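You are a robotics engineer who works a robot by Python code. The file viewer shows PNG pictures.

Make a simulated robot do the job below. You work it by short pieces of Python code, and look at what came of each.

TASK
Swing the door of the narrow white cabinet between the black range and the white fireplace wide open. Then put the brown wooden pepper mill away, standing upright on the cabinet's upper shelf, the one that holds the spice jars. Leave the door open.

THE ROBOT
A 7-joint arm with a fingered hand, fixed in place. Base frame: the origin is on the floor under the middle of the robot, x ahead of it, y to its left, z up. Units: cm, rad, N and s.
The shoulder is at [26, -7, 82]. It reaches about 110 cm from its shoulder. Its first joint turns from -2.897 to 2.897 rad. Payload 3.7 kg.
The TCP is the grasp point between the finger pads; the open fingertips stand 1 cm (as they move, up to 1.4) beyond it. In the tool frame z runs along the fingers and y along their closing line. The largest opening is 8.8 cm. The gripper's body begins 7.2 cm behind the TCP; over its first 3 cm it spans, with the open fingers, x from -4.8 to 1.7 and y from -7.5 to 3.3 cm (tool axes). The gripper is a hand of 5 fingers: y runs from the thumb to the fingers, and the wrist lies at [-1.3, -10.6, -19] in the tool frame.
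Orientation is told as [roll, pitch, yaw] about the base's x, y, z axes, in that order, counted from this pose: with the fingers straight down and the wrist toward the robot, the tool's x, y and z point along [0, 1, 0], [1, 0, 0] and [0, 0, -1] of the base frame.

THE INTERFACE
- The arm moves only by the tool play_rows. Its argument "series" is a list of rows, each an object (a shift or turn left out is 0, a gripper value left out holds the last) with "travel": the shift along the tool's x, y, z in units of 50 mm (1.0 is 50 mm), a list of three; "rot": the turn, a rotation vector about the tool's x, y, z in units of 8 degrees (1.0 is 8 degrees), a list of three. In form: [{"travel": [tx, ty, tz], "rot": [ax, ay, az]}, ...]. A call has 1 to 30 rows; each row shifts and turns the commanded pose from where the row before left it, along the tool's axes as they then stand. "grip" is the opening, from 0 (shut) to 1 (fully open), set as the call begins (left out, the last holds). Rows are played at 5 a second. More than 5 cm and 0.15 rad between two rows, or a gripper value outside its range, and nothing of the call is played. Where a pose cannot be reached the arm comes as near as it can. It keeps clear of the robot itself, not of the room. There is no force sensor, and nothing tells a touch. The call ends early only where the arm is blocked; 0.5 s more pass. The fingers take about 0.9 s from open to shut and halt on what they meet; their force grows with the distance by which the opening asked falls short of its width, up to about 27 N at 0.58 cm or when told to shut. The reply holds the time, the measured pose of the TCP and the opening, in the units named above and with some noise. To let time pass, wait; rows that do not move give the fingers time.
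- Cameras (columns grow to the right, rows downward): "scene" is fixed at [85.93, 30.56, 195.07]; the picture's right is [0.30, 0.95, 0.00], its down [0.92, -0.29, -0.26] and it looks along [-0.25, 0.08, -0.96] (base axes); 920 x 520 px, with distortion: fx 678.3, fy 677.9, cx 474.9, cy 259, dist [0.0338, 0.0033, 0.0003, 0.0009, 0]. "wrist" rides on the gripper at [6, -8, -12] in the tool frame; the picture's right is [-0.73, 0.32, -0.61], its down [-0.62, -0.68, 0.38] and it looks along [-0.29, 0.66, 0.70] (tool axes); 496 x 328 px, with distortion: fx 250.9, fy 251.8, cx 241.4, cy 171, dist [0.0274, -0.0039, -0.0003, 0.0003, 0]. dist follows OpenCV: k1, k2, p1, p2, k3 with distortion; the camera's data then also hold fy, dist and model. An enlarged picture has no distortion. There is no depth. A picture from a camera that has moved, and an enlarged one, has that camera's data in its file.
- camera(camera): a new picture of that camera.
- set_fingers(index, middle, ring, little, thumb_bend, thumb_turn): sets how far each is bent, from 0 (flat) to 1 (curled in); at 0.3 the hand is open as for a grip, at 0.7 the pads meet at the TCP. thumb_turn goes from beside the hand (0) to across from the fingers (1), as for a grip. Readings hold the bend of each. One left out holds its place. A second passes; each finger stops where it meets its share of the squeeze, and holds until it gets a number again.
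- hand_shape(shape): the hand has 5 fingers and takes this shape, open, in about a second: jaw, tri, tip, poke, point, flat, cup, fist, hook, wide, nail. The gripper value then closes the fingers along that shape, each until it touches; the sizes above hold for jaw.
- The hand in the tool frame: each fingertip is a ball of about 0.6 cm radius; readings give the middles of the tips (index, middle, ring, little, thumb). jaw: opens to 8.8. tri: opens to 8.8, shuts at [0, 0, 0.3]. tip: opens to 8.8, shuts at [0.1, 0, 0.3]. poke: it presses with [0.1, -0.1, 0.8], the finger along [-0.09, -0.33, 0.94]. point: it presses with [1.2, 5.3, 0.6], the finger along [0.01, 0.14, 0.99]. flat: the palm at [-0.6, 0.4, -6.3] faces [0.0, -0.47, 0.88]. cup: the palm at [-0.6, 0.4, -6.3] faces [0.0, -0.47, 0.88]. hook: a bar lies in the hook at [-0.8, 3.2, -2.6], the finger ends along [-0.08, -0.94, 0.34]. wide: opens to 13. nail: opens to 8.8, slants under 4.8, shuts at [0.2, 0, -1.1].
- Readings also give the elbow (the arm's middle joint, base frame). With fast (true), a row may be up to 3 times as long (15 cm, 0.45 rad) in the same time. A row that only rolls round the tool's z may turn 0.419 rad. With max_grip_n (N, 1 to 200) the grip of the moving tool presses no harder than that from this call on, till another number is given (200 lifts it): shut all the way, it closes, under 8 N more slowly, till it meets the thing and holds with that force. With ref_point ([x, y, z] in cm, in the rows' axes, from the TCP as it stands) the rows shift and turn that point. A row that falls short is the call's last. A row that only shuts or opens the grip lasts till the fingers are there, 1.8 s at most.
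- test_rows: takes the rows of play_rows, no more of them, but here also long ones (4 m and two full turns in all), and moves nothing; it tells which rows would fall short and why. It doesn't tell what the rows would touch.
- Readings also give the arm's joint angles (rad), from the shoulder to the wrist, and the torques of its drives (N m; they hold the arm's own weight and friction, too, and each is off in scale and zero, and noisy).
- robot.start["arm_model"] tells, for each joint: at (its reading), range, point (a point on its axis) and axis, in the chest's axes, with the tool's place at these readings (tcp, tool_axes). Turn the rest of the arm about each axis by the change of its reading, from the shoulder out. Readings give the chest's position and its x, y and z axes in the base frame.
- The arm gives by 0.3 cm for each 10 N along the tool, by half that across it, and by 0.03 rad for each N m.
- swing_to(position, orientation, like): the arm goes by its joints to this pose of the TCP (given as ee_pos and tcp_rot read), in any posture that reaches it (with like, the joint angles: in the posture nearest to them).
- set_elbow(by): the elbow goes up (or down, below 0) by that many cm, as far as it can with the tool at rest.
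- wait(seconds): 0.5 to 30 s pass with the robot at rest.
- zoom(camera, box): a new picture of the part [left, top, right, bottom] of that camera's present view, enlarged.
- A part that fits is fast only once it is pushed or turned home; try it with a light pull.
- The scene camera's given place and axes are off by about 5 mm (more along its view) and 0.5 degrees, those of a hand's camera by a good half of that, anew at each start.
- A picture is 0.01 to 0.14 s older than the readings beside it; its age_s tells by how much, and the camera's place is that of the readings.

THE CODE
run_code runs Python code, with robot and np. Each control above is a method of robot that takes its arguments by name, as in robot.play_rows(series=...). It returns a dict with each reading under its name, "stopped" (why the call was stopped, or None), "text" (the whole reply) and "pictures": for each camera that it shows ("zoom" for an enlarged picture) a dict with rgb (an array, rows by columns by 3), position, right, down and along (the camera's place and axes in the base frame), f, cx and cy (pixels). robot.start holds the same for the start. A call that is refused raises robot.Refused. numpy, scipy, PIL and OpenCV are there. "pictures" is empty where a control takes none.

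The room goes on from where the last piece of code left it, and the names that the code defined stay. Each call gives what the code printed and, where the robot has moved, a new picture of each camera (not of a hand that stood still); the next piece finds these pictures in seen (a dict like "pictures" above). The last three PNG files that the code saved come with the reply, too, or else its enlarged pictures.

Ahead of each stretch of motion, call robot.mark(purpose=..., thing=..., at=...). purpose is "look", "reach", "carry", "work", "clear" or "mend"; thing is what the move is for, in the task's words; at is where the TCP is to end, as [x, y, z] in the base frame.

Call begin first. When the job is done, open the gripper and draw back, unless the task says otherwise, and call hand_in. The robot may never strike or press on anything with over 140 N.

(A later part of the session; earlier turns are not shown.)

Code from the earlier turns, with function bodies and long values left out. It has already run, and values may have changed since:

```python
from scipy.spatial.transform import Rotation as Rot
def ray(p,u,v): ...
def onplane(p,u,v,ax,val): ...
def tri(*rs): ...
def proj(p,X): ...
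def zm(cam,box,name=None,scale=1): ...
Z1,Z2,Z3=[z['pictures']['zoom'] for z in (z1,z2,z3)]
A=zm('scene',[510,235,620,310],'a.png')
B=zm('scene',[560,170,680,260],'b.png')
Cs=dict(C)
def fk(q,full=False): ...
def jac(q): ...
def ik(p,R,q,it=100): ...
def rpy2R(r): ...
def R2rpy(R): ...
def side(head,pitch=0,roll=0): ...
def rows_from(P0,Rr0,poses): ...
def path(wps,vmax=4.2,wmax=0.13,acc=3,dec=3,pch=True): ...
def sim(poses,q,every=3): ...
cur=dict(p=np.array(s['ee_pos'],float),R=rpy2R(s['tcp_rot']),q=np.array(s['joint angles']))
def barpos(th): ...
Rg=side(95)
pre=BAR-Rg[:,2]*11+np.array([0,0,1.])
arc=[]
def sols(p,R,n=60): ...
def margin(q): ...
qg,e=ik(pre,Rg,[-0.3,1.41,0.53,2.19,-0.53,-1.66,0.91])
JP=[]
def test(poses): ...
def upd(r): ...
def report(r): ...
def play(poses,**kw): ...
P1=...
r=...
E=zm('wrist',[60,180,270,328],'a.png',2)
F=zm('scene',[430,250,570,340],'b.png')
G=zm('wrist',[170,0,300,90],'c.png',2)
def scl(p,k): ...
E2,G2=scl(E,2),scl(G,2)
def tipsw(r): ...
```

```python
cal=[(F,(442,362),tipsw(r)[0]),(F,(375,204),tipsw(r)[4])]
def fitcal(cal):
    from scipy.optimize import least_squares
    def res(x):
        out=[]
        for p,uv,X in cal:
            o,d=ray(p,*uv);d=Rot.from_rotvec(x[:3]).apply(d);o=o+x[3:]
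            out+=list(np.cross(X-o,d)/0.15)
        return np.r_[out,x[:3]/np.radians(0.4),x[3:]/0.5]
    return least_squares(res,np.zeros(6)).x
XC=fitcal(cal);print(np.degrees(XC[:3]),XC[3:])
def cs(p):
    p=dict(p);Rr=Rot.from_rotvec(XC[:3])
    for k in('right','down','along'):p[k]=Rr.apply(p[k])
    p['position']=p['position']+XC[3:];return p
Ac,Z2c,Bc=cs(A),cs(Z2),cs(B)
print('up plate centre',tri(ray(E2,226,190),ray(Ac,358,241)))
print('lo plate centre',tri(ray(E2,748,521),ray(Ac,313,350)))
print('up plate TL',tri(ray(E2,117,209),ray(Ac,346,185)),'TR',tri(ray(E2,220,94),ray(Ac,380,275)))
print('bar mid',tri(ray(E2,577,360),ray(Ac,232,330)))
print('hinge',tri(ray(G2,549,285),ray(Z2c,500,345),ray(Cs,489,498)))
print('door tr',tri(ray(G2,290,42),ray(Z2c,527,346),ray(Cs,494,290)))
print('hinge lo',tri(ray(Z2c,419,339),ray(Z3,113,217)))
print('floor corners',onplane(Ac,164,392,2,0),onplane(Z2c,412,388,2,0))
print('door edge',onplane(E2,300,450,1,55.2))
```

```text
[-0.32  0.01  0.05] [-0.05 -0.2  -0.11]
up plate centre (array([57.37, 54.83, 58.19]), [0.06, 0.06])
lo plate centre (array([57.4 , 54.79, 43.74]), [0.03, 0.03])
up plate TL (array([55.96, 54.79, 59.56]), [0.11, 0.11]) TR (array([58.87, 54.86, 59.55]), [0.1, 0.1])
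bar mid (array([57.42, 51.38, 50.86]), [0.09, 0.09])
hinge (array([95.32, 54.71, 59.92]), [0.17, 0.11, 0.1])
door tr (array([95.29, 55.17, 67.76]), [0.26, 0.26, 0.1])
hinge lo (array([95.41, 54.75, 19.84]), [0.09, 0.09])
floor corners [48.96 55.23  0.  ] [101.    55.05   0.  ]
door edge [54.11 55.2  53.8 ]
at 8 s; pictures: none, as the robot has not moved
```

```python
HINGE=np.array([95.35,54.72,0]);BAR=np.array([57.4,51.4,51.3])
gp=BAR+Rg[:,2]*1.3
P2=path([(cur['p'],cur['R']),(gp-Rg[:,2]*5+[0,0,0.1],Rg),(gp,Rg)],vmax=2.6,acc=1,dec=3)
print(len(P2))
robot.mark(purpose='reach',thing='door handle of the narrow white cabinet',at=[float(v) for v in gp])
r=play(P2)
r=play([(gp,Rg)],grip=0.0,max_grip_n=20)
F=zm('scene',[470,245,590,325],'b.png')
```

```text
7
t 10.4 stopped None pos [57.28, 52.77, 51.21] cmd [57.29 52.7  51.3 ] err [-0.01  0.07 -0.09] roterr [-0.22  0.04 -0.19] open 4.88
 q [-0.904, 1.285, 0.162, 1.974, -0.058, -1.672, 1.408] tau [-0.08, -40.87, 2.45, -1.35, -0.02, -0.87, -0.04] elbow [53.71, 29.69, 90.93]
 bend [0.48, 0.48, 0.48, 0.48, 0.48, 1.0] tips [[0.55, 3.01, 0.26], [-0.91, 3.02, 0.34], [-2.3, 3.06, -0.09], [-3.67, 3.18, -1.02], [-0.01, -3.13, 0.32]]
t 12.7 stopped None pos [57.24, 52.69, 51.16] cmd [57.29 52.7  51.3 ] err [-0.05 -0.01 -0.14] roterr [-0.16 -0.01 -0.07] open 0.15
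 q [-0.906, 1.285, 0.162, 1.972, -0.056, -1.672, 1.405] tau [2.15, -41.05, 0.63, -2.44, 0.45, -0.97, 0.12] elbow [53.73, 29.59, 91.17]
 bend [0.71, 0.72, 0.71, 0.68, 0.68, 1.0] tips [[0.66, 0.1, 0.17], [-0.86, 0.33, 0.13], [-2.28, 0.41, 0.09], [-3.62, 1.06, -0.96], [0.07, -0.62, 0.24]]
at 13 s; pictures: scene, wrist, b.png
```

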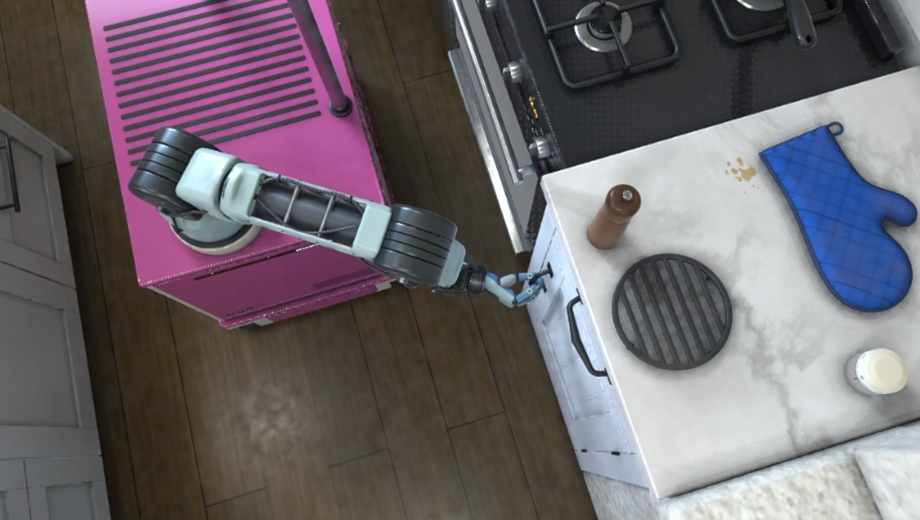

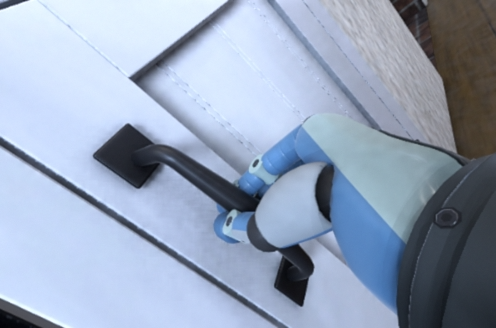

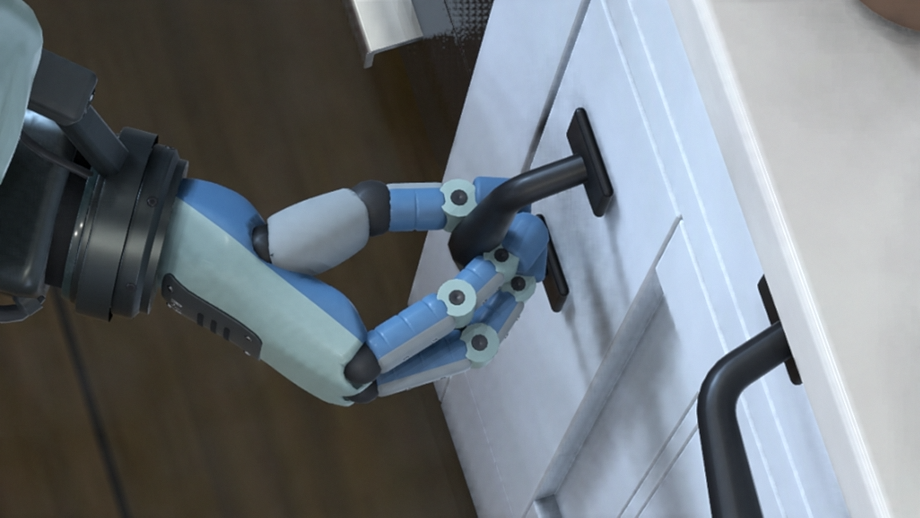

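```python
def arcpose(th):
    R=side(95+24*th/100);return (barpos(th)+R[:,2]*1.3,R)
def prof(a,b,step,acc=3,dec=3):
    n=1
    while True:
        v=np.array([min(1,(i+1)/(acc+1),(n-i)/(dec+1)) for i in range(n)])
        if v.sum()*step>=abs(b-a):break
        n+=1
    return a+(b-a)*np.cumsum(v)/v.sum()
print(test([arcpose(t) for t in range(5,106,5)])['text'][:10])
P3=[arcpose(t) for t in prof(0,45,3.6,4,2)]
robot.mark(purpose='work',thing='door of the narrow white cabinet',at=[float(v) for v in P3[-1][0]])
r=play(P3)
c=proj(seen['scene'],cur['p'])[0];print(c)
F=zm('scene',[int(c[0]-70),int(c[1]-45),int(c[0]+70),int(c[1]+45)],'b.png')
```

```text
every row is in reach
fingertips at the last pose, as now bent (base frame): [[107.7, 20.3, 51.9], [107.9, 20.3, 50.4], [108.0, 20.3, 49.0], [109.1, 19.7, 47.7], [107.1, 19.9, 51.4]]
every row 
t 16.4 stopped None pos [70.45, 26.82, 51.22] cmd [70.51 26.79 51.3 ] err [-0.06  0.03 -0.08] roterr [ 0.16 -0.31 -0.16] open 0.01
 q [-0.367, 1.279, -0.054, 2.073, -0.864, -1.756, 1.44] tau [-0.48, -39.21, -0.16, 0.46, -0.14, -0.91, 0.09] elbow [68.87, 9.35, 91.57]
 bend [0.71, 0.72, 0.72, 0.69, 0.71, 1.0] tips [[0.58, 0.25, 0.39], [-0.9, 0.15, -0.04], [-2.33, -0.06, -0.05], [-3.64, 0.85, -1.05], [0.04, -0.17, 0.11]]
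[435.81 376.21]
at 16 s; pictures: scene, wrist, b.png
```

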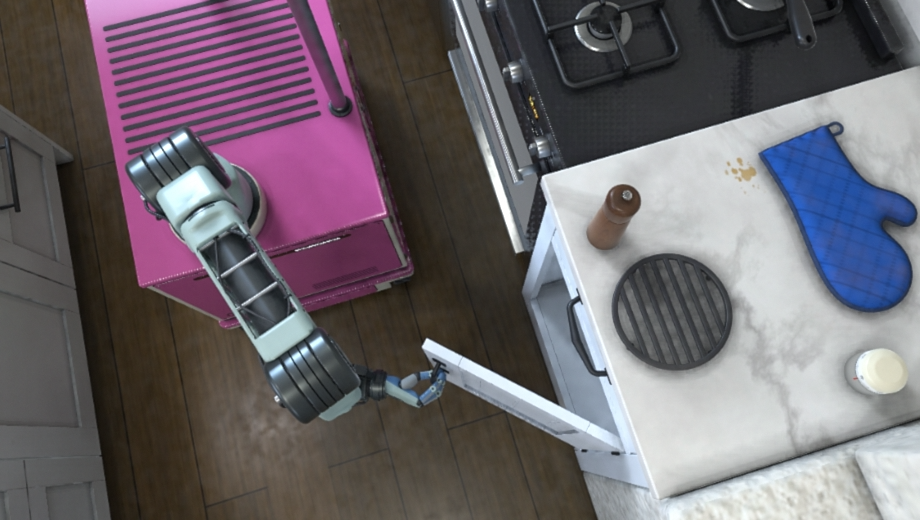

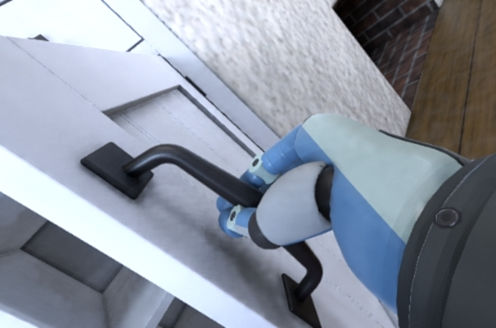

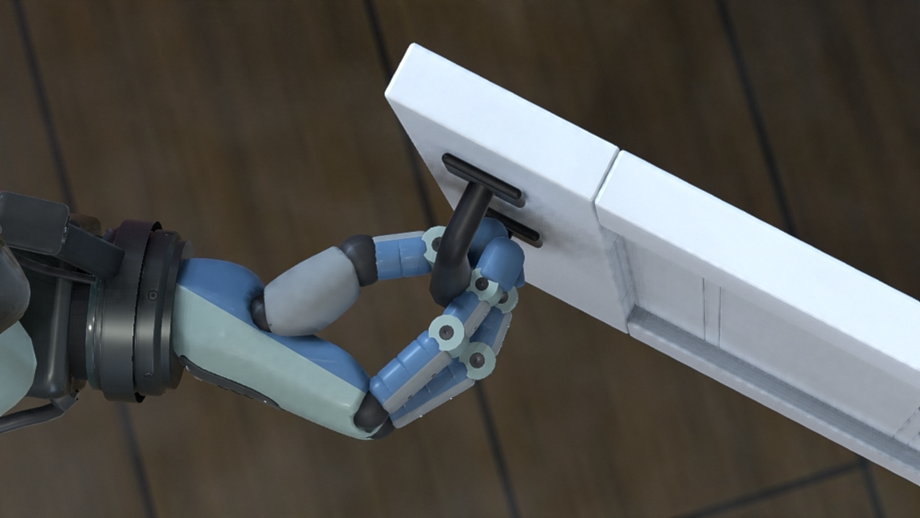

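```python
def doorang(p,uv):
    X=onplane(cs(p),*uv,2,67.7);v=X-HINGE
    return X,(np.degrees(np.arctan2(v[1],v[0]))-np.degrees(np.arctan2(55.15-54.72,54.2-95.35)))%360,np.hypot(v[0],v[1])
print(doorang(F,(385,95)))
P4=[arcpose(t) for t in prof(45,89,3.6,2,4)]
robot.mark(purpose='work',thing='door of the narrow white cabinet',at=[float(v) for v in P4[-1][0]])
r=play(P4)
c=proj(seen['scene'],cur['p'])[0];print(c)
F=zm('scene',[int(c[0]-100),390,int(c[0]+130),520],'b.png')
```

```text
(array([66.33, 25.33, 67.7 ]), np.float64(45.9594961099142), np.float64(41.297907068638246))
t 20.0 stopped None pos [97.43, 18.05, 51.32] cmd [97.43 17.88 51.3 ] err [0.   0.17 0.02] roterr [0.16 0.21 0.11] open 0.01
 q [-0.176, 1.442, -0.218, 1.213, -1.175, -1.597, 2.105] tau [8.05, -48.23, -5.49, -5.58, 0.52, -0.33, -0.08] elbow [72.22, 0.49, 83.63]
 bend [0.71, 0.72, 0.72, 0.7, 0.73, 1.0] tips [[0.55, 0.29, 0.29], [-0.8, 0.08, 0.07], [-2.32, -0.01, -0.02], [-3.57, 0.8, -1.1], [0.04, -0.17, 0.11]]
[431.13 521.47]
at 20 s; pictures: scene, wrist, b.png
```

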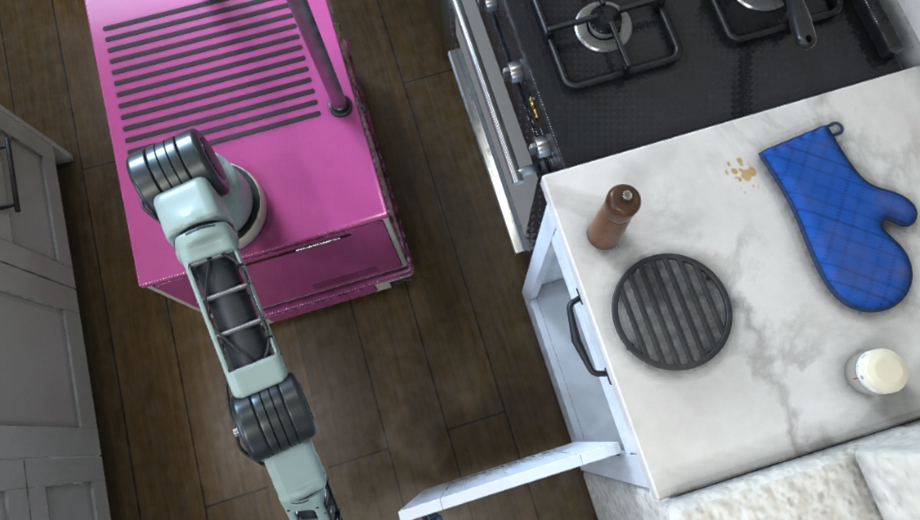

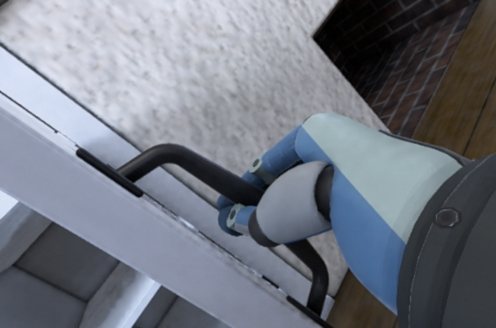

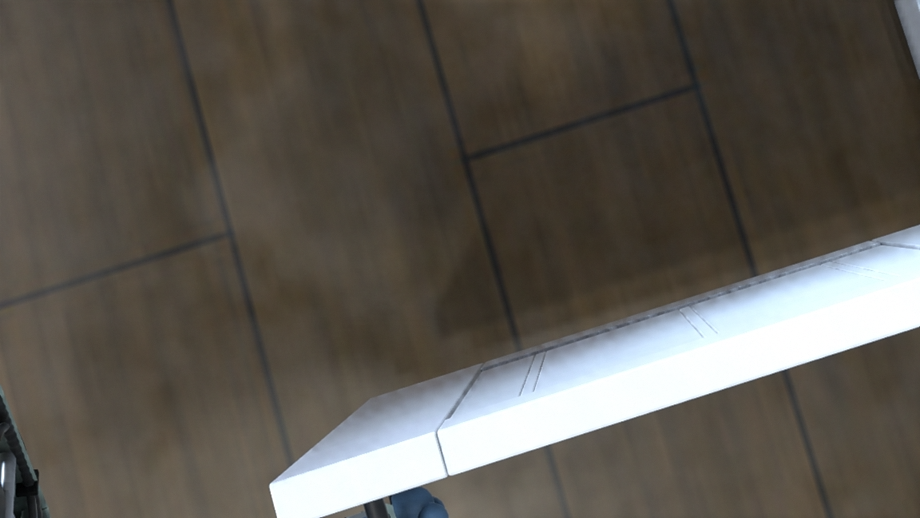

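```python
print(doorang(F,(270,485)))
def arcpose2(th):
    p,R=arcpose(th);return (p+np.array([0,0.2,0]),R)
P5=[arcpose2(t) for t in (90.2,91.5,92.7)]
robot.mark(purpose='work',thing='door of the narrow white cabinet',at=[float(v) for v in P5[-1][0]])
r=play(P5)
F=zm('scene',[390,400,650,520],'b.png')
```

```text
(array([92.84, 13.37, 67.7 ]), np.float64(87.13106249560349), np.float64(41.42404281201192))
t 21.1 stopped None pos [99.83, 18.46, 51.38] cmd [99.86 18.32 51.3 ] err [-0.03  0.14  0.08] roterr [0.06 0.03 0.14] open 0.01
 q [-0.166, 1.484, -0.218, 1.087, -1.19, -1.576, 2.176] tau [5.81, -49.14, -4.05, -6.94, 0.48, -0.23, -0.07] elbow [72.44, -0.2, 81.87]
 bend [0.71, 0.72, 0.72, 0.7, 0.73, 1.0] tips [[0.59, 0.17, 0.34], [-0.8, 0.08, 0.07], [-2.32, -0.01, -0.02], [-3.57, 0.8, -1.1], [0.04, -0.17, 0.11]]
at 21 s; pictures: scene, wrist, b.png
```

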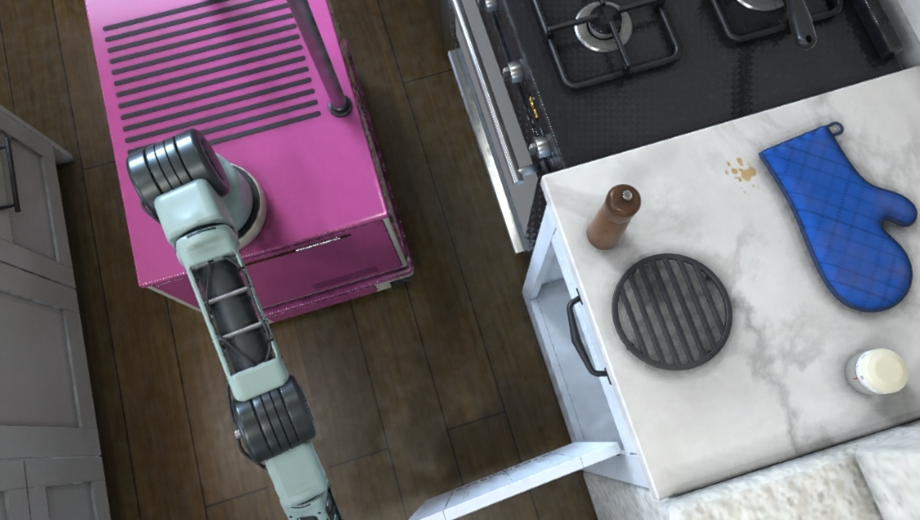

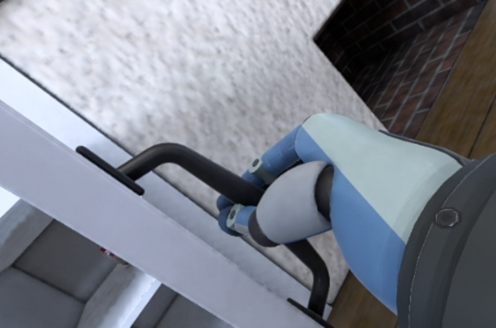

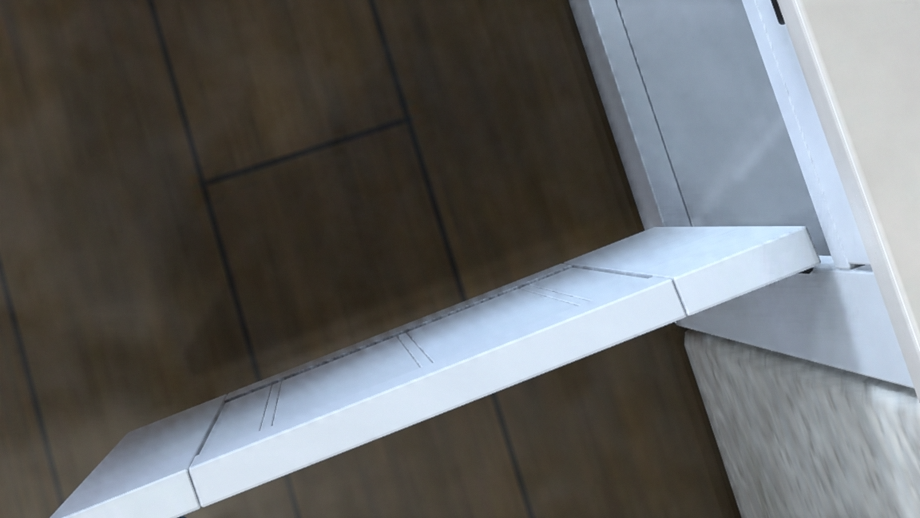

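```python
def dang(p,uv1,uv2):
    a=onplane(cs(p),*uv1,2,67.7);b=onplane(cs(p),*uv2,2,67.7);v=b-a
    return a,b,(np.degrees(np.arctan2(v[1],v[0]))-180)%360
print(dang(F,(805,227),(190,468)))
P6=[arcpose2(t) for t in (93.7,95.2,96.7,98.1,99.2)]
robot.mark(purpose='work',thing='door of the narrow white cabinet',at=[float(v) for v in P6[-1][0]])
r=play(P6)
F=zm('scene',[390,400,650,520],'b.png')
```

```text
(array([93.21, 54.27, 67.7 ]), array([95.  , 21.02, 67.7 ]), np.float64(93.07392693325505))
t 22.5 stopped None pos [103.87, 19.18, 51.42] cmd [104.07  19.13  51.3 ] err [-0.2   0.05  0.12] roterr [ 0.17 -0.04  0.01] open 0.01
 q [-0.145, 1.583, -0.216, 0.82, -1.208, -1.532, 2.33] tau [7.33, -50.54, -3.41, -8.4, 0.67, -0.09, -0.07] elbow [72.16, -0.99, 77.29]
 bend [0.71, 0.72, 0.72, 0.71, 0.73, 1.0] tips [[0.52, 0.16, 0.3], [-0.79, 0.04, 0.09], [-2.37, -0.07, 0.02], [-3.49, 0.73, -1.05], [0.04, -0.17, 0.11]]
at 23 s; pictures: scene, wrist, b.png
```

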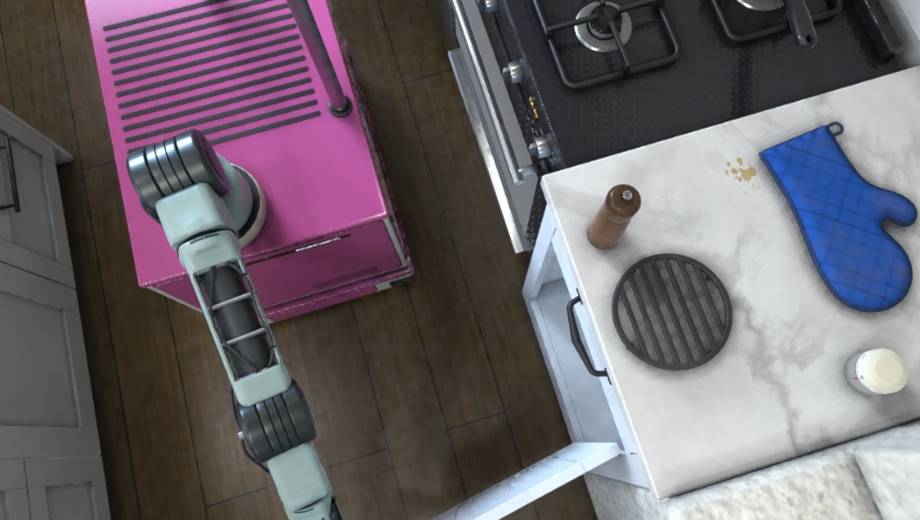

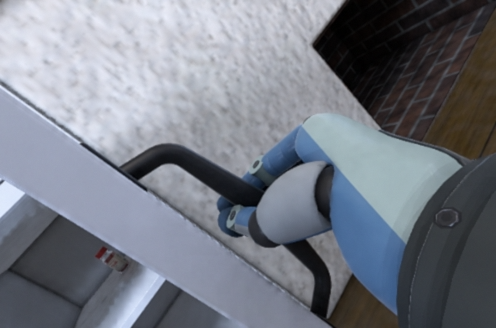

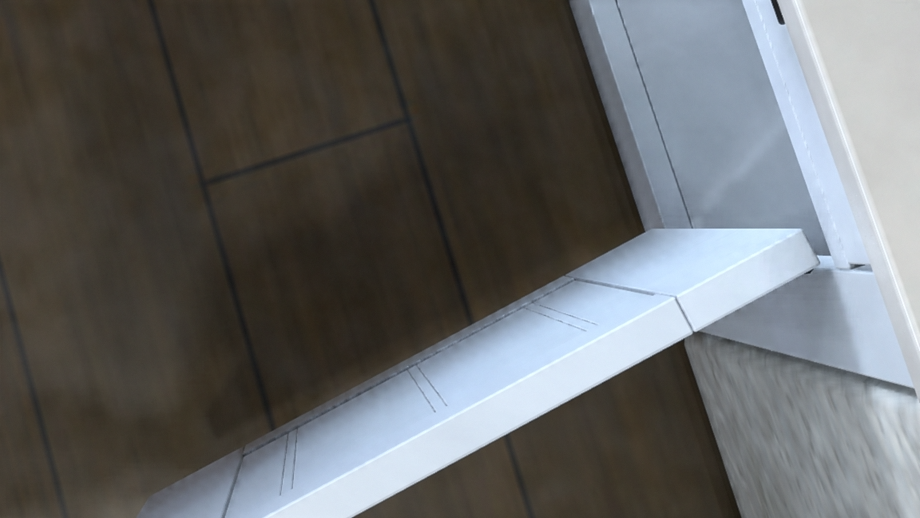

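```python
print(dang(F,(800,229),(266,517)))
W2=seen['wrist']
H=zm('wrist',[0,170,240,328],'a.png',2);H2=scl(H,2)
```

```text
(array([93.23, 53.99, 67.7 ]), array([98.31, 23.97, 67.7 ]), np.float64(99.59609669006215))
at 23 s; pictures: a.png
```

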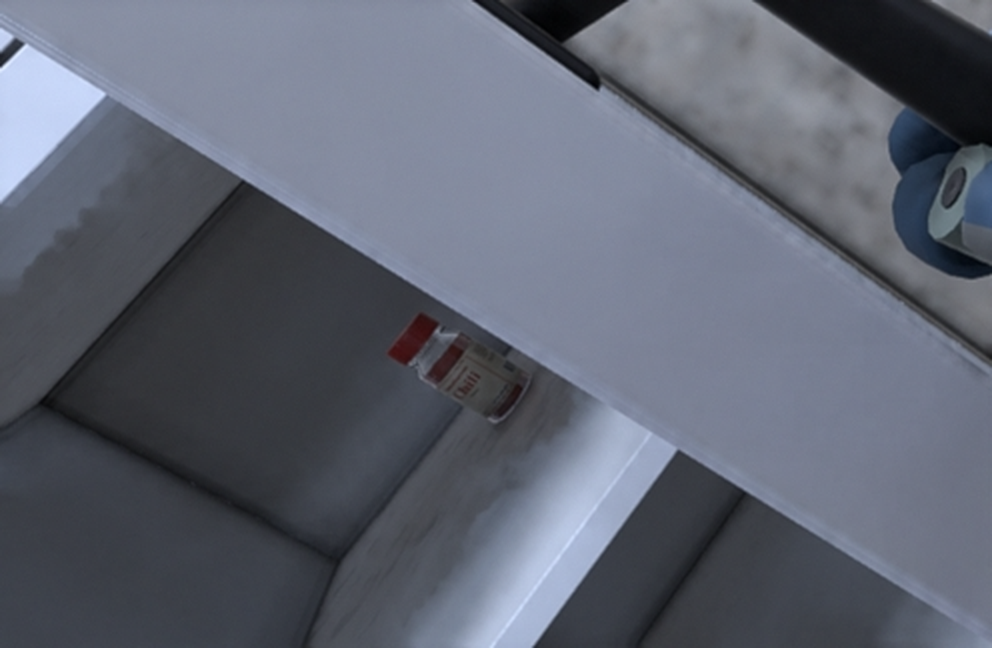

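```python
Rn=cur['R'];p0=cur['p'].copy()
zt=Rn[:,2]
rad=np.array([np.cos(np.radians(280)),np.sin(np.radians(280)),0])
w1=p0-zt*3.3
w2=w1+np.array([-0.3,-5.0,0.8])
w3=np.array([101.5,7.8,54.])
w4=np.array([93,9.5,57.])
view=np.array([77,25,67.])
wps=[(p0,Rn),(w1,Rn),(w2,side(117)),(w3,side(115)),(w4,side(114)),(view,side(112))]
P7=path(wps,vmax=3.8,acc=4,dec=3)
print(len(P7));sim(P7,cur['q'],2)
# clearance of hand points from the door
th=np.radians(99.6);ud=np.array([-np.cos(th),-np.sin(th)]);nd=np.array([np.sin(th),-np.cos(th)]) # along door, outward normal
def doordist(X):
    v=X[:,:2]-HINGE[:2];a=v@ud;b=v@nd
    da=np.maximum(np.maximum(-a,a-41.4),0);db=np.maximum(np.maximum(-2.4-b,b+0.4),0);return np.hypot(da,db)
hp=np.array([[0,-2.05,0.3],[0,-2.8,-4.2],[0,2.05,0.3],[0,4.2,-2.5],[0,-2.6,-7.7],[6,-8,-12]])
for p,R in [(p0,Rn)]+P7[:14]: print(p,doordist(p+hp@R.T))
r=test(P7)
```

```text
17
0 [104.53  18.58  51.3 ] q [-0.13  1.61 -0.22  0.77 -1.21 -1.53  2.36] err 0.00 elb [72.2  -1.76 76.3 ] wr [104.4   -3.16  50.04]
2 [105.65  15.3   51.34] q [-0.09  1.64 -0.24  0.69 -1.23 -1.55  2.41] err 0.00 elb [72.19 -3.93 74.87] wr [105.47  -6.44  50.08]
4 [104.28   9.36  52.79] q [-0.04  1.54 -0.25  0.89 -1.24 -1.61  2.32] err 0.01 elb [72.75 -6.16 79.26] wr [103.11 -12.35  51.53]
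6 [98.04  8.19 55.22] q [-0.07  1.38 -0.27  1.27 -1.24 -1.68  2.12] err 0.00 elb [72.53 -5.   87.02] wr [ 96.28 -13.48  53.96]
8 [91.58 10.04 57.66] q [-0.12  1.25 -0.27  1.56 -1.24 -1.71  1.97] err 0.00 elb [71.4  -2.8  92.74] wr [ 89.56 -11.61  56.39]
10 [85.95 13.41 60.52] q [-0.18  1.15 -0.25  1.78 -1.21 -1.71  1.86] err 0.00 elb [69.66 -0.24 97.57] wr [83.68 -8.22 59.26]
12 [81.33 18.05 63.39] q [-0.25  1.05 -0.22  1.95 -1.15 -1.69  1.79] err 0.00 elb [ 67.44   2.6  101.64] wr [78.84 -3.55 62.13]
14 [78.13 22.81 65.92] q [-0.32  0.98 -0.18  2.05 -1.08 -1.65  1.75] err 0.00 elb [ 65.12   5.14 104.73] wr [75.48  1.24 64.65]
16 [77. 25. 67.] q [-0.35  0.95 -0.16  2.08 -1.04 -1.62  1.74] err 0.00 elb [ 64.05   6.2  105.93] wr [74.3   3.43 65.74]
[104.07  19.13  51.3 ] [1.03 1.8  4.9  7.85 4.54 9.11]
[104.53  18.58  51.3 ] [1.38 2.25 5.26 8.21 5.23 9.73]
[105.34  17.4   51.3 ] [ 1.99  3.38  5.86  8.81  6.62 11.04]
[105.65  15.3   51.34] [ 1.94  4.89  5.82  8.77  8.35 13.14]
[105.49  12.48  51.79] [ 2.64  7.09  5.31  8.67 10.59 15.83]
[104.28   9.36  52.79] [ 5.11  9.64  5.29  8.77 13.   18.6 ]
[101.4    7.8   54.04] [ 6.31 10.71  5.06  7.87 13.99 19.97]
[98.04  8.19 55.22] [ 7.03 10.63  4.19  6.27 13.44 19.99]
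[94.72  8.97 56.31] [ 8.79 11.24  4.83  5.1  13.36 20.21]
[91.58 10.04 57.66] [11.06 12.46  6.97  5.33 13.82 20.7 ]
[88.65 11.53 59.08] [13.48 13.98  9.49  6.9  14.59 21.25]
[85.95 13.41 60.52] [15.82 15.7  11.83  9.09 15.62 21.87]
[83.51 15.6  61.95] [17.86 17.56 13.87 11.14 16.89 22.59]
[81.33 18.05 63.39] [19.61 19.33 15.61 12.89 18.36 23.41]
[79.4  20.71 64.83] [21.06 20.8  17.06 14.35 19.84 24.34]
every row is in reach
fingertips at the last pose, as now bent (base frame): [[77.1, 25.4, 67.5], [76.9, 25.1, 66.2], [76.9, 25.0, 64.6], [78.0, 24.2, 63.4], [76.8, 25.0, 67.0]]
at 23 s; pictures: scene, wrist
```

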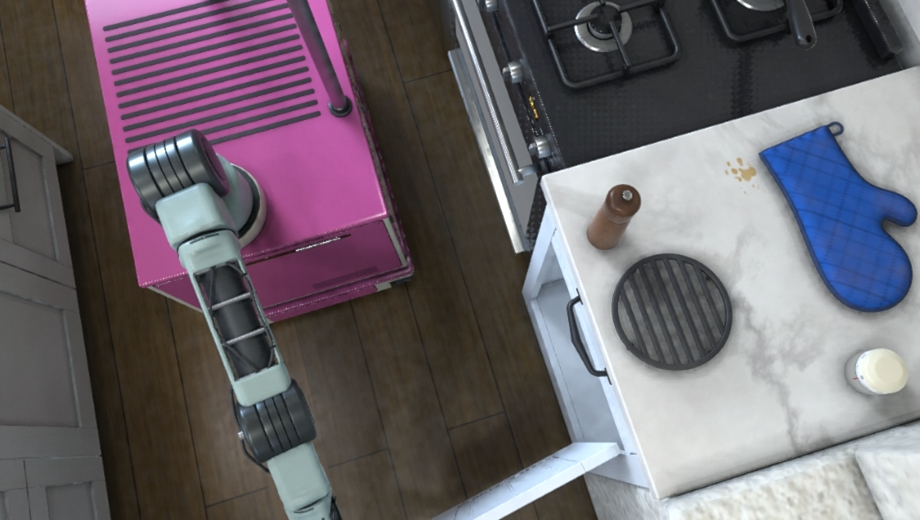

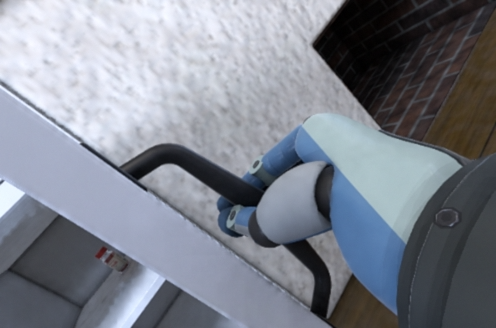

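```python
wps[1]=(w1+Rn[:,1]*0.3,Rn)
P7=path(wps,vmax=3.8,acc=4,dec=3)
robot.mark(purpose='clear',thing='door handle of the narrow white cabinet',at=[float(v) for v in view])
r=play([(p0,Rn)],grip=0.33)
if r['opening']>2.5:
    r=play(P7)
    W3=seen['wrist']
    F=zm('scene',[390,400,650,520],'b.png')
    I=zm('wrist',[0,90,330,328],'a.png',2);I2=scl(I,2)
```

```text
t 24.0 stopped None pos [104.0, 19.04, 51.3] cmd [104.07  19.13  51.3 ] err [-0.07 -0.09  0.  ] roterr [-0.06 -0.1  -0.22] open 2.81
 q [-0.143, 1.583, -0.22, 0.82, -1.208, -1.531, 2.33] tau [-0.26, -51.29, -1.09, -9.11, 0.5, -0.68, -0.04] elbow [72.21, -1.15, 77.33]
 bend [0.57, 0.57, 0.57, 0.57, 0.57, 1.0] tips [[0.44, 2.01, 0.32], [-0.84, 1.99, 0.4], [-2.32, 2.08, 0.02], [-3.63, 2.28, -1.11], [-0.01, -2.08, 0.32]]
t 27.9 stopped None pos [77.02, 24.92, 67.03] cmd [77. 25. 67.] err [ 0.02 -0.08  0.03] roterr [-0.18  0.17 -0.28] open 2.73
 q [-0.358, 0.942, -0.171, 2.084, -1.033, -1.625, 1.747] tau [0.19, -38.89, -1.02, -3.92, 0.07, -0.83, 0.06] elbow [63.56, 6.31, 105.95]
 bend [0.57, 0.57, 0.57, 0.57, 0.58, 1.0] tips [[0.44, 2.01, 0.32], [-0.84, 1.99, 0.4], [-2.32, 2.08, 0.02], [-3.63, 2.28, -1.11], [-0.01, -2.08, 0.32]]
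at 28 s; pictures: scene, wrist, b.png, a.png
```

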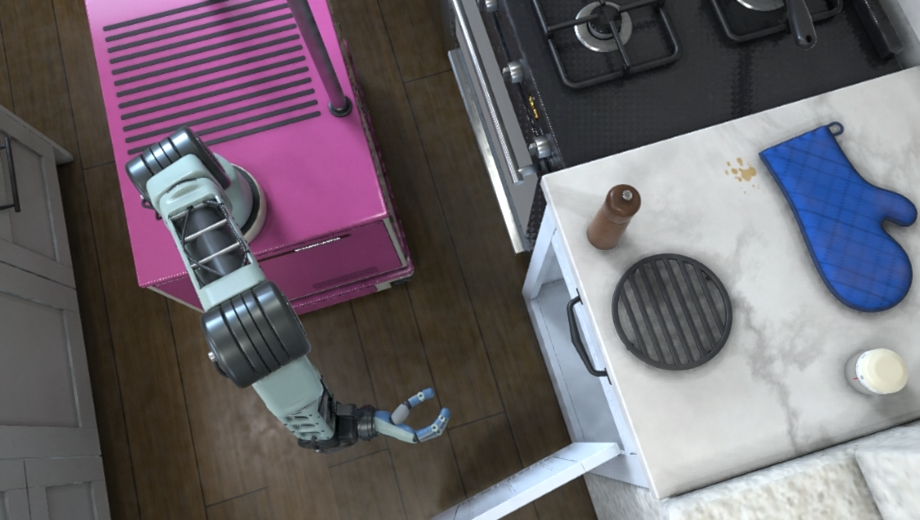

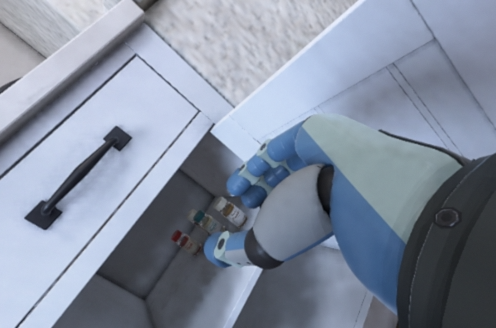

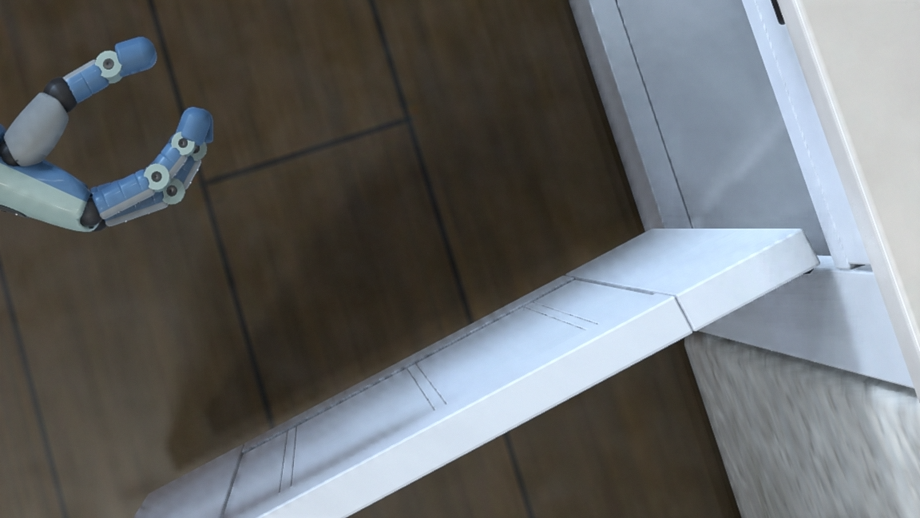

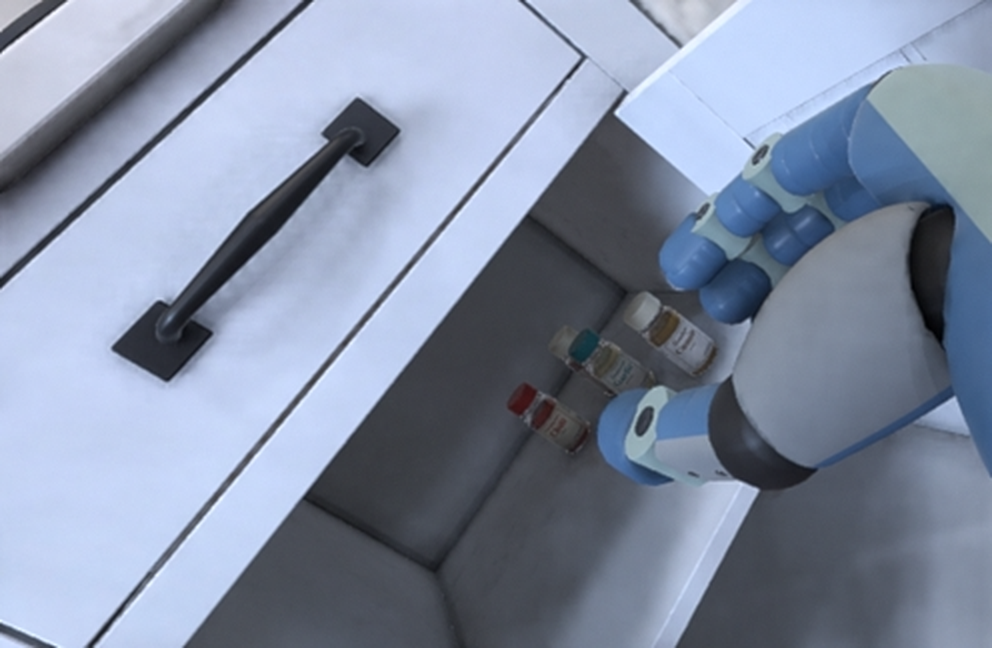

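```python
J=zm('wrist',[130,190,280,328],'a.png',2);J2=scl(J,2)
K=zm('wrist',[0,0,200,150],'c.png',2);K2=scl(K,2)
print('back left',tri(ray(H2,338,559),ray(I2,438,570)))
print('chili cap',tri(ray(H2,414,338),ray(I2,522,399)))
print('chili base',tri(ray(H2,511,396),ray(I2,577,436)))
def plane(p,a,b):
    o,d1=ray(p,*a);_,d2=ray(p,*b);n=np.cross(d1,d2);n/=np.linalg.norm(n);return n,n@o
def xline(*pl):
    A_=np.array([n[1:] for n,c in pl]);b_=np.array([c-n[0]*72 for n,c in pl]);return np.linalg.lstsq(A_,b_,rcond=None)[0],[round(n[0],3) for n,c in pl]
print('front top edge',xline(plane(H2,(650,432),(492,647)),plane(I2,(742,490),(655,645))))
print('front bottom edge',xline(plane(H2,(677,451),(535,647)),plane(I2,(759,492),(677,645))))
for pl in (plane(H2,(650,432),(492,647)),plane(I2,(742,490),(655,645))):
    n,c=pl;print([(y,round((c-n[0]*72-n[1]*y)/n[2],2)) for y in (56,57,58,59,60,62)])
print('opening top',onplane(I2,400,378,1,55.15),onplane(I2,200,630,1,55.15))
```

```text
back left (array([ 51.57, 116.92,  41.54]), [0.03, 0.03])
chili cap (array([75.73, 99.2 , 50.36]), [0.06, 0.06])
chili base (array([75.74, 99.55, 41.43]), [0.16, 0.16])
front top edge (array([61.34, 40.87]), [np.float64(-0.009), np.float64(0.009)])
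front bottom edge (array([61.86, 38.93]), [np.float64(-0.009), np.float64(-0.003)])
[(56, np.float64(42.41)), (57, np.float64(42.12)), (58, np.float64(41.84)), (59, np.float64(41.55)), (60, np.float64(41.26)), (62, np.float64(40.68))]
[(56, np.float64(44.28)), (57, np.float64(43.64)), (58, np.float64(43.0)), (59, np.float64(42.37)), (60, np.float64(41.73)), (62, np.float64(40.45))]
opening top [72.13 55.15 68.35] [57.32 55.15 68.39]
at 28 s; pictures: a.png, c.png
```

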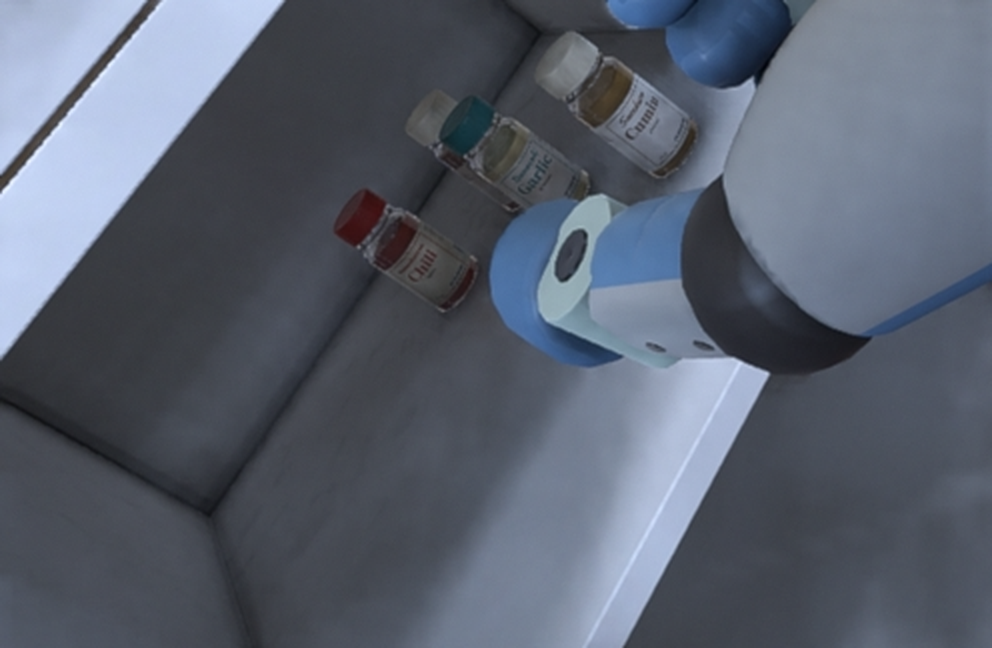

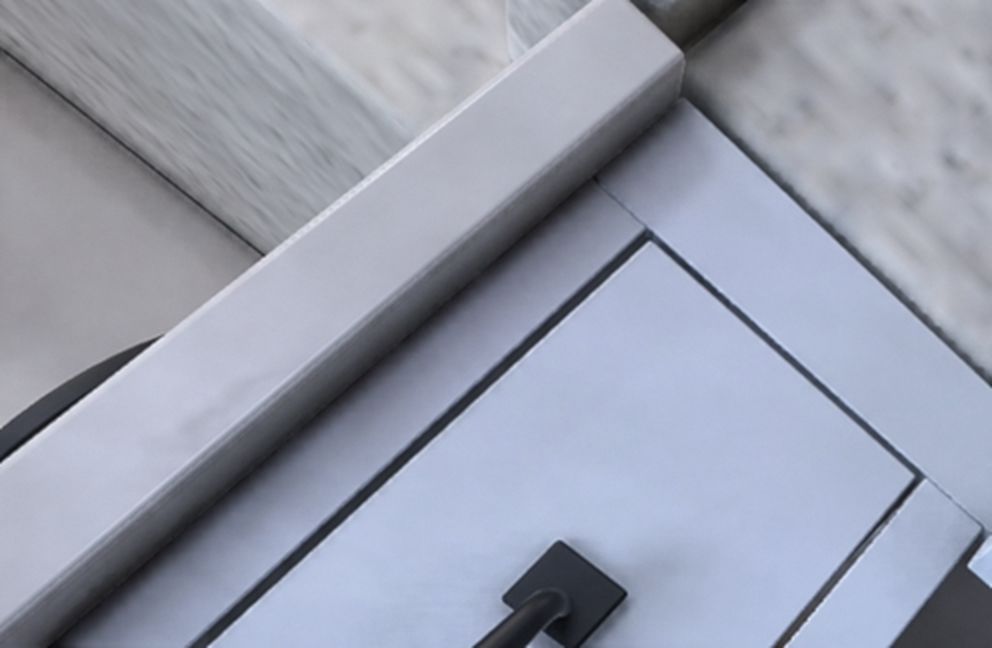

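```python
Z1c=cs(Z1)
print('counter top edge',xline(plane(K2,(0,461),(590,2)),plane(Z2c,(440,0),(607,458))))
print('jars',onplane(J2,672,148,2,41.3),onplane(J2,570,185,2,41.3),onplane(J2,455,283,2,41.3))
for zz in (90,91,92):
    pts=np.array([onplane(Bc,*uv,2,zz) for uv in [(269,360),(277,402),(305,438),(340,456),(375,461),(410,454),(445,432)]])
    A_=np.c_[2*pts[:,:2],np.ones(len(pts))];sol=np.linalg.lstsq(A_,(pts[:,:2]**2).sum(1),rcond=None)[0]
    c=sol[:2];rad_=np.sqrt(sol[2]+c@c)
    top=tri(ray(Bc,501,145),(np.r_[c,0],np.array([0,0,1.])))
    hd=tri(ray(Bc,481,176),(np.r_[c,0],np.array([0,0,1.])))
    print(zz,c,rad_,'knob',top,'head',hd, 'head dia',np.linalg.norm(onplane(Bc,381,176,2,hd[0][2])-onplane(Bc,582,176,2,hd[0][2])))
    print('  seam',onplane(Bc,362,222,2,zz+9.5),onplane(Bc,450,311,2,zz+9.5), 'trivet',onplane(Z1c,600,255,2,zz+1.5),onplane(Z1c,650,242,2,zz+1.5),onplane(Z1c,518,380,2,zz+1.5))
```

```text
counter top edge (array([52.36, 91.81]), [np.float64(-0.003), np.float64(0.004)])
jars [89.27 79.76 41.3 ] [85.21 91.06 41.3 ] [75.68 99.87 41.3 ]
90 [60.8  59.38] 2.8052774048835807 knob (array([ 60.81,  59.39, 107.66]), [0.01, 0.01]) head (array([ 60.79,  59.38, 105.47]), [0.01, 0.01]) head dia 4.874488416025272
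  seam [59.38 57.94 99.5 ] [62.32 59.26 99.5 ] trivet [66.92 63.57 91.5 ] [67.06 66.78 91.5 ] [72.71 56.12 91.5 ]
91 [61.04 59.11] 2.7785509856262096 knob (array([ 61.04,  59.11, 108.49]), [0.01, 0.01]) head (array([ 61.03,  59.1 , 106.32]), [0.01, 0.01]) head dia 4.828048224103783
  seam [ 59.65  57.65 100.5 ] [ 62.57  58.96 100.5 ] trivet [67.11 63.25 92.5 ] [67.25 66.43 92.5 ] [72.84 55.87 92.5 ]
92 [61.28 58.83] 2.751824566366873 knob (array([ 61.28,  58.83, 109.32]), [0.01, 0.01]) head (array([ 61.27,  58.82, 107.18]), [0.01, 0.01]) head dia 4.781608032182078
  seam [ 59.93  57.36 101.5 ] [ 62.81  58.65 101.5 ] trivet [67.29 62.93 93.5 ] [67.43 66.08 93.5 ] [72.96 55.62 93.5 ]
at 28 s; pictures: none, as the robot has not moved
```

```python
MILL=np.array([61.23,58.88,91.8]);Rm=side(102)
gm=MILL+[0,0,8.2]+Rm[:,2]*0.3
prem=gm-Rm[:,2]*11+[0,0,0.3]
P8=path([(cur['p'],cur['R']),(np.array([69,36.5,87.]),side(107)),(prem,Rm)],vmax=4.5,acc=2,dec=3,pch=False)
print(len(P8));q=sim(P8,cur['q'],2)
Rp=side(104)
later=[(gm,Rm),(gm+[0,0,3],Rm),(np.array([65,43,102.]),Rm),(np.array([70,41,80.]),Rp),(np.array([73,44,56.]),Rp),(np.array([72,57,53.]),Rp),(np.array([71,68,52.]),Rp),(np.array([71,68,49.5]),Rp)]
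sim(later,q,1)
r=test(P8+later)
if 'every row is in reach' in r['text']:
    robot.mark(purpose='reach',thing='brown wooden pepper mill',at=[float(v) for v in prem])
    r=play(P8,grip=1.0)
    W4=seen['wrist']
    F=zm('scene',[500,150,680,290],'b.png')
    Lz=zm('wrist',[0,90,330,328],'a.png',2);L2=scl(Lz,2)
    print(proj(F,tipsw(r)),proj(cs(F),tipsw(r)))
```

```text
13
0 [76.54 25.52 68.18] q [-0.37  0.92 -0.17  2.1  -1.03 -1.62  1.75] err 0.00 elb [ 63.19   6.58 107.05] wr [73.75  3.96 66.92]
2 [74.24 28.32 74.  ] q [-0.42  0.77 -0.14  2.19 -0.96 -1.55  1.78] err 0.00 elb [ 58.72   7.01 112.46] wr [70.98  6.83 72.73]
4 [71.54 32.2  80.73] q [-0.5   0.61 -0.11  2.26 -0.85 -1.43  1.82] err 0.00 elb [ 52.54   6.92 118.01] wr [67.65 10.81 79.47]
6 [68.93 36.62 87.16] q [-0.59  0.45 -0.07  2.28 -0.73 -1.28  1.86] err 0.00 elb [ 46.24   6.13 122.16] wr [64.34 15.37 85.9 ]
8 [66.43 41.56 93.24] q [-0.69  0.33 -0.02  2.25 -0.59 -1.1   1.88] err 0.00 elb [ 40.82   4.98 124.8 ] wr [61.07 20.49 91.98]
10 [64.33 46.28 98.25] q [-0.78  0.26  0.01  2.19 -0.46 -0.93  1.85] err 0.00 elb [ 37.39   4.22 126.04] wr [58.24 25.41 96.98]
12 [ 63.45  48.41 100.3 ] q [-0.81  0.24  0.03  2.15 -0.39 -0.85  1.83] err 0.00 elb [ 36.33   4.1  126.33] wr [57.05 27.64 99.04]
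0 [ 61.17  59.17 100.  ] q [-0.95  0.37  0.07  1.96 -0.18 -0.76  1.67] err 0.00 elb [ 37.87  10.03 124.  ] wr [54.76 38.4  98.74]
1 [ 61.17  59.17 103.  ] q [-0.94  0.33  0.07  1.93 -0.19 -0.69  1.69] err 0.00 elb [ 36.98   8.69 124.76] wr [ 54.76  38.4  101.74]
2 [ 65.  43. 102.] q [-0.71  0.17  0.03  2.2  -0.54 -0.87  1.93] err 0.01 elb [ 34.93   0.74 127.34] wr [ 58.59  22.22 100.74]
3 [70. 41. 80.] q [-0.64  0.63 -0.03  2.22 -0.57 -1.33  1.74] err 0.00 elb [ 51.    11.29 117.14] wr [64.32 20.01 78.74]
4 [73. 44. 56.] q [-0.64  1.18 -0.01  1.91 -0.53 -1.53  1.61] err 0.01 elb [61.93 19.67 95.83] wr [67.32 23.01 54.74]
5 [72. 57. 53.] q [-0.76  1.29  0.07  1.64 -0.4  -1.34  1.59] err 0.00 elb [58.99 24.96 91.14] wr [66.32 36.02 51.74]
6 [71. 68. 52.] q [-0.86  1.38  0.12  1.36 -0.31 -1.15  1.58] err 0.00 elb [55.87 28.74 86.87] wr [65.32 47.01 50.74]
7 [71.  68.  49.5] q [-0.87  1.43  0.12  1.31 -0.31 -1.16  1.58] err 0.00 elb [55.91 28.95 84.48] wr [65.32 47.01 48.24]
every row is in reach
fingertips at the last pose, as now bent (base frame): [[72.9, 68.7, 49.9], [72.9, 68.8, 48.5], [73.1, 68.5, 47.0], [73.6, 67.5, 45.8], [69.0, 67.8, 49.4]]
t 31.3 stopped None pos [63.64, 48.36, 100.25] cmd [ 63.45  48.41 100.3 ] err [ 0.19 -0.05 -0.05] roterr [0.01 0.29 0.2 ] open 8.14
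 q [-0.785, 0.237, 0.061, 2.147, -0.396, -0.846, 1.829] tau [-0.16, -23.76, -0.05, -10.67, 0.11, -0.91, -0.03] elbow [36.41, 3.88, 126.14]
 bend [0.31, 0.3, 0.3, 0.31, 0.35, 0.97] tips [[0.5, 4.81, 0.34], [-1.05, 5.01, 0.34], [-2.37, 5.03, -0.06], [-3.64, 4.77, -1.6], [0.01, -4.99, 0.08]]
[[372.69 479.46]
 [370.18 492.78]
 [357.53 505.44]
 [317.47 525.28]
 [236.46 276.27]] [[392.09 474.49]
 [389.49 487.85]
 [376.75 500.55]
 [336.55 520.44]
 [255.32 271.08]]
at 32 s; pictures: scene, wrist, b.png, a.png
```

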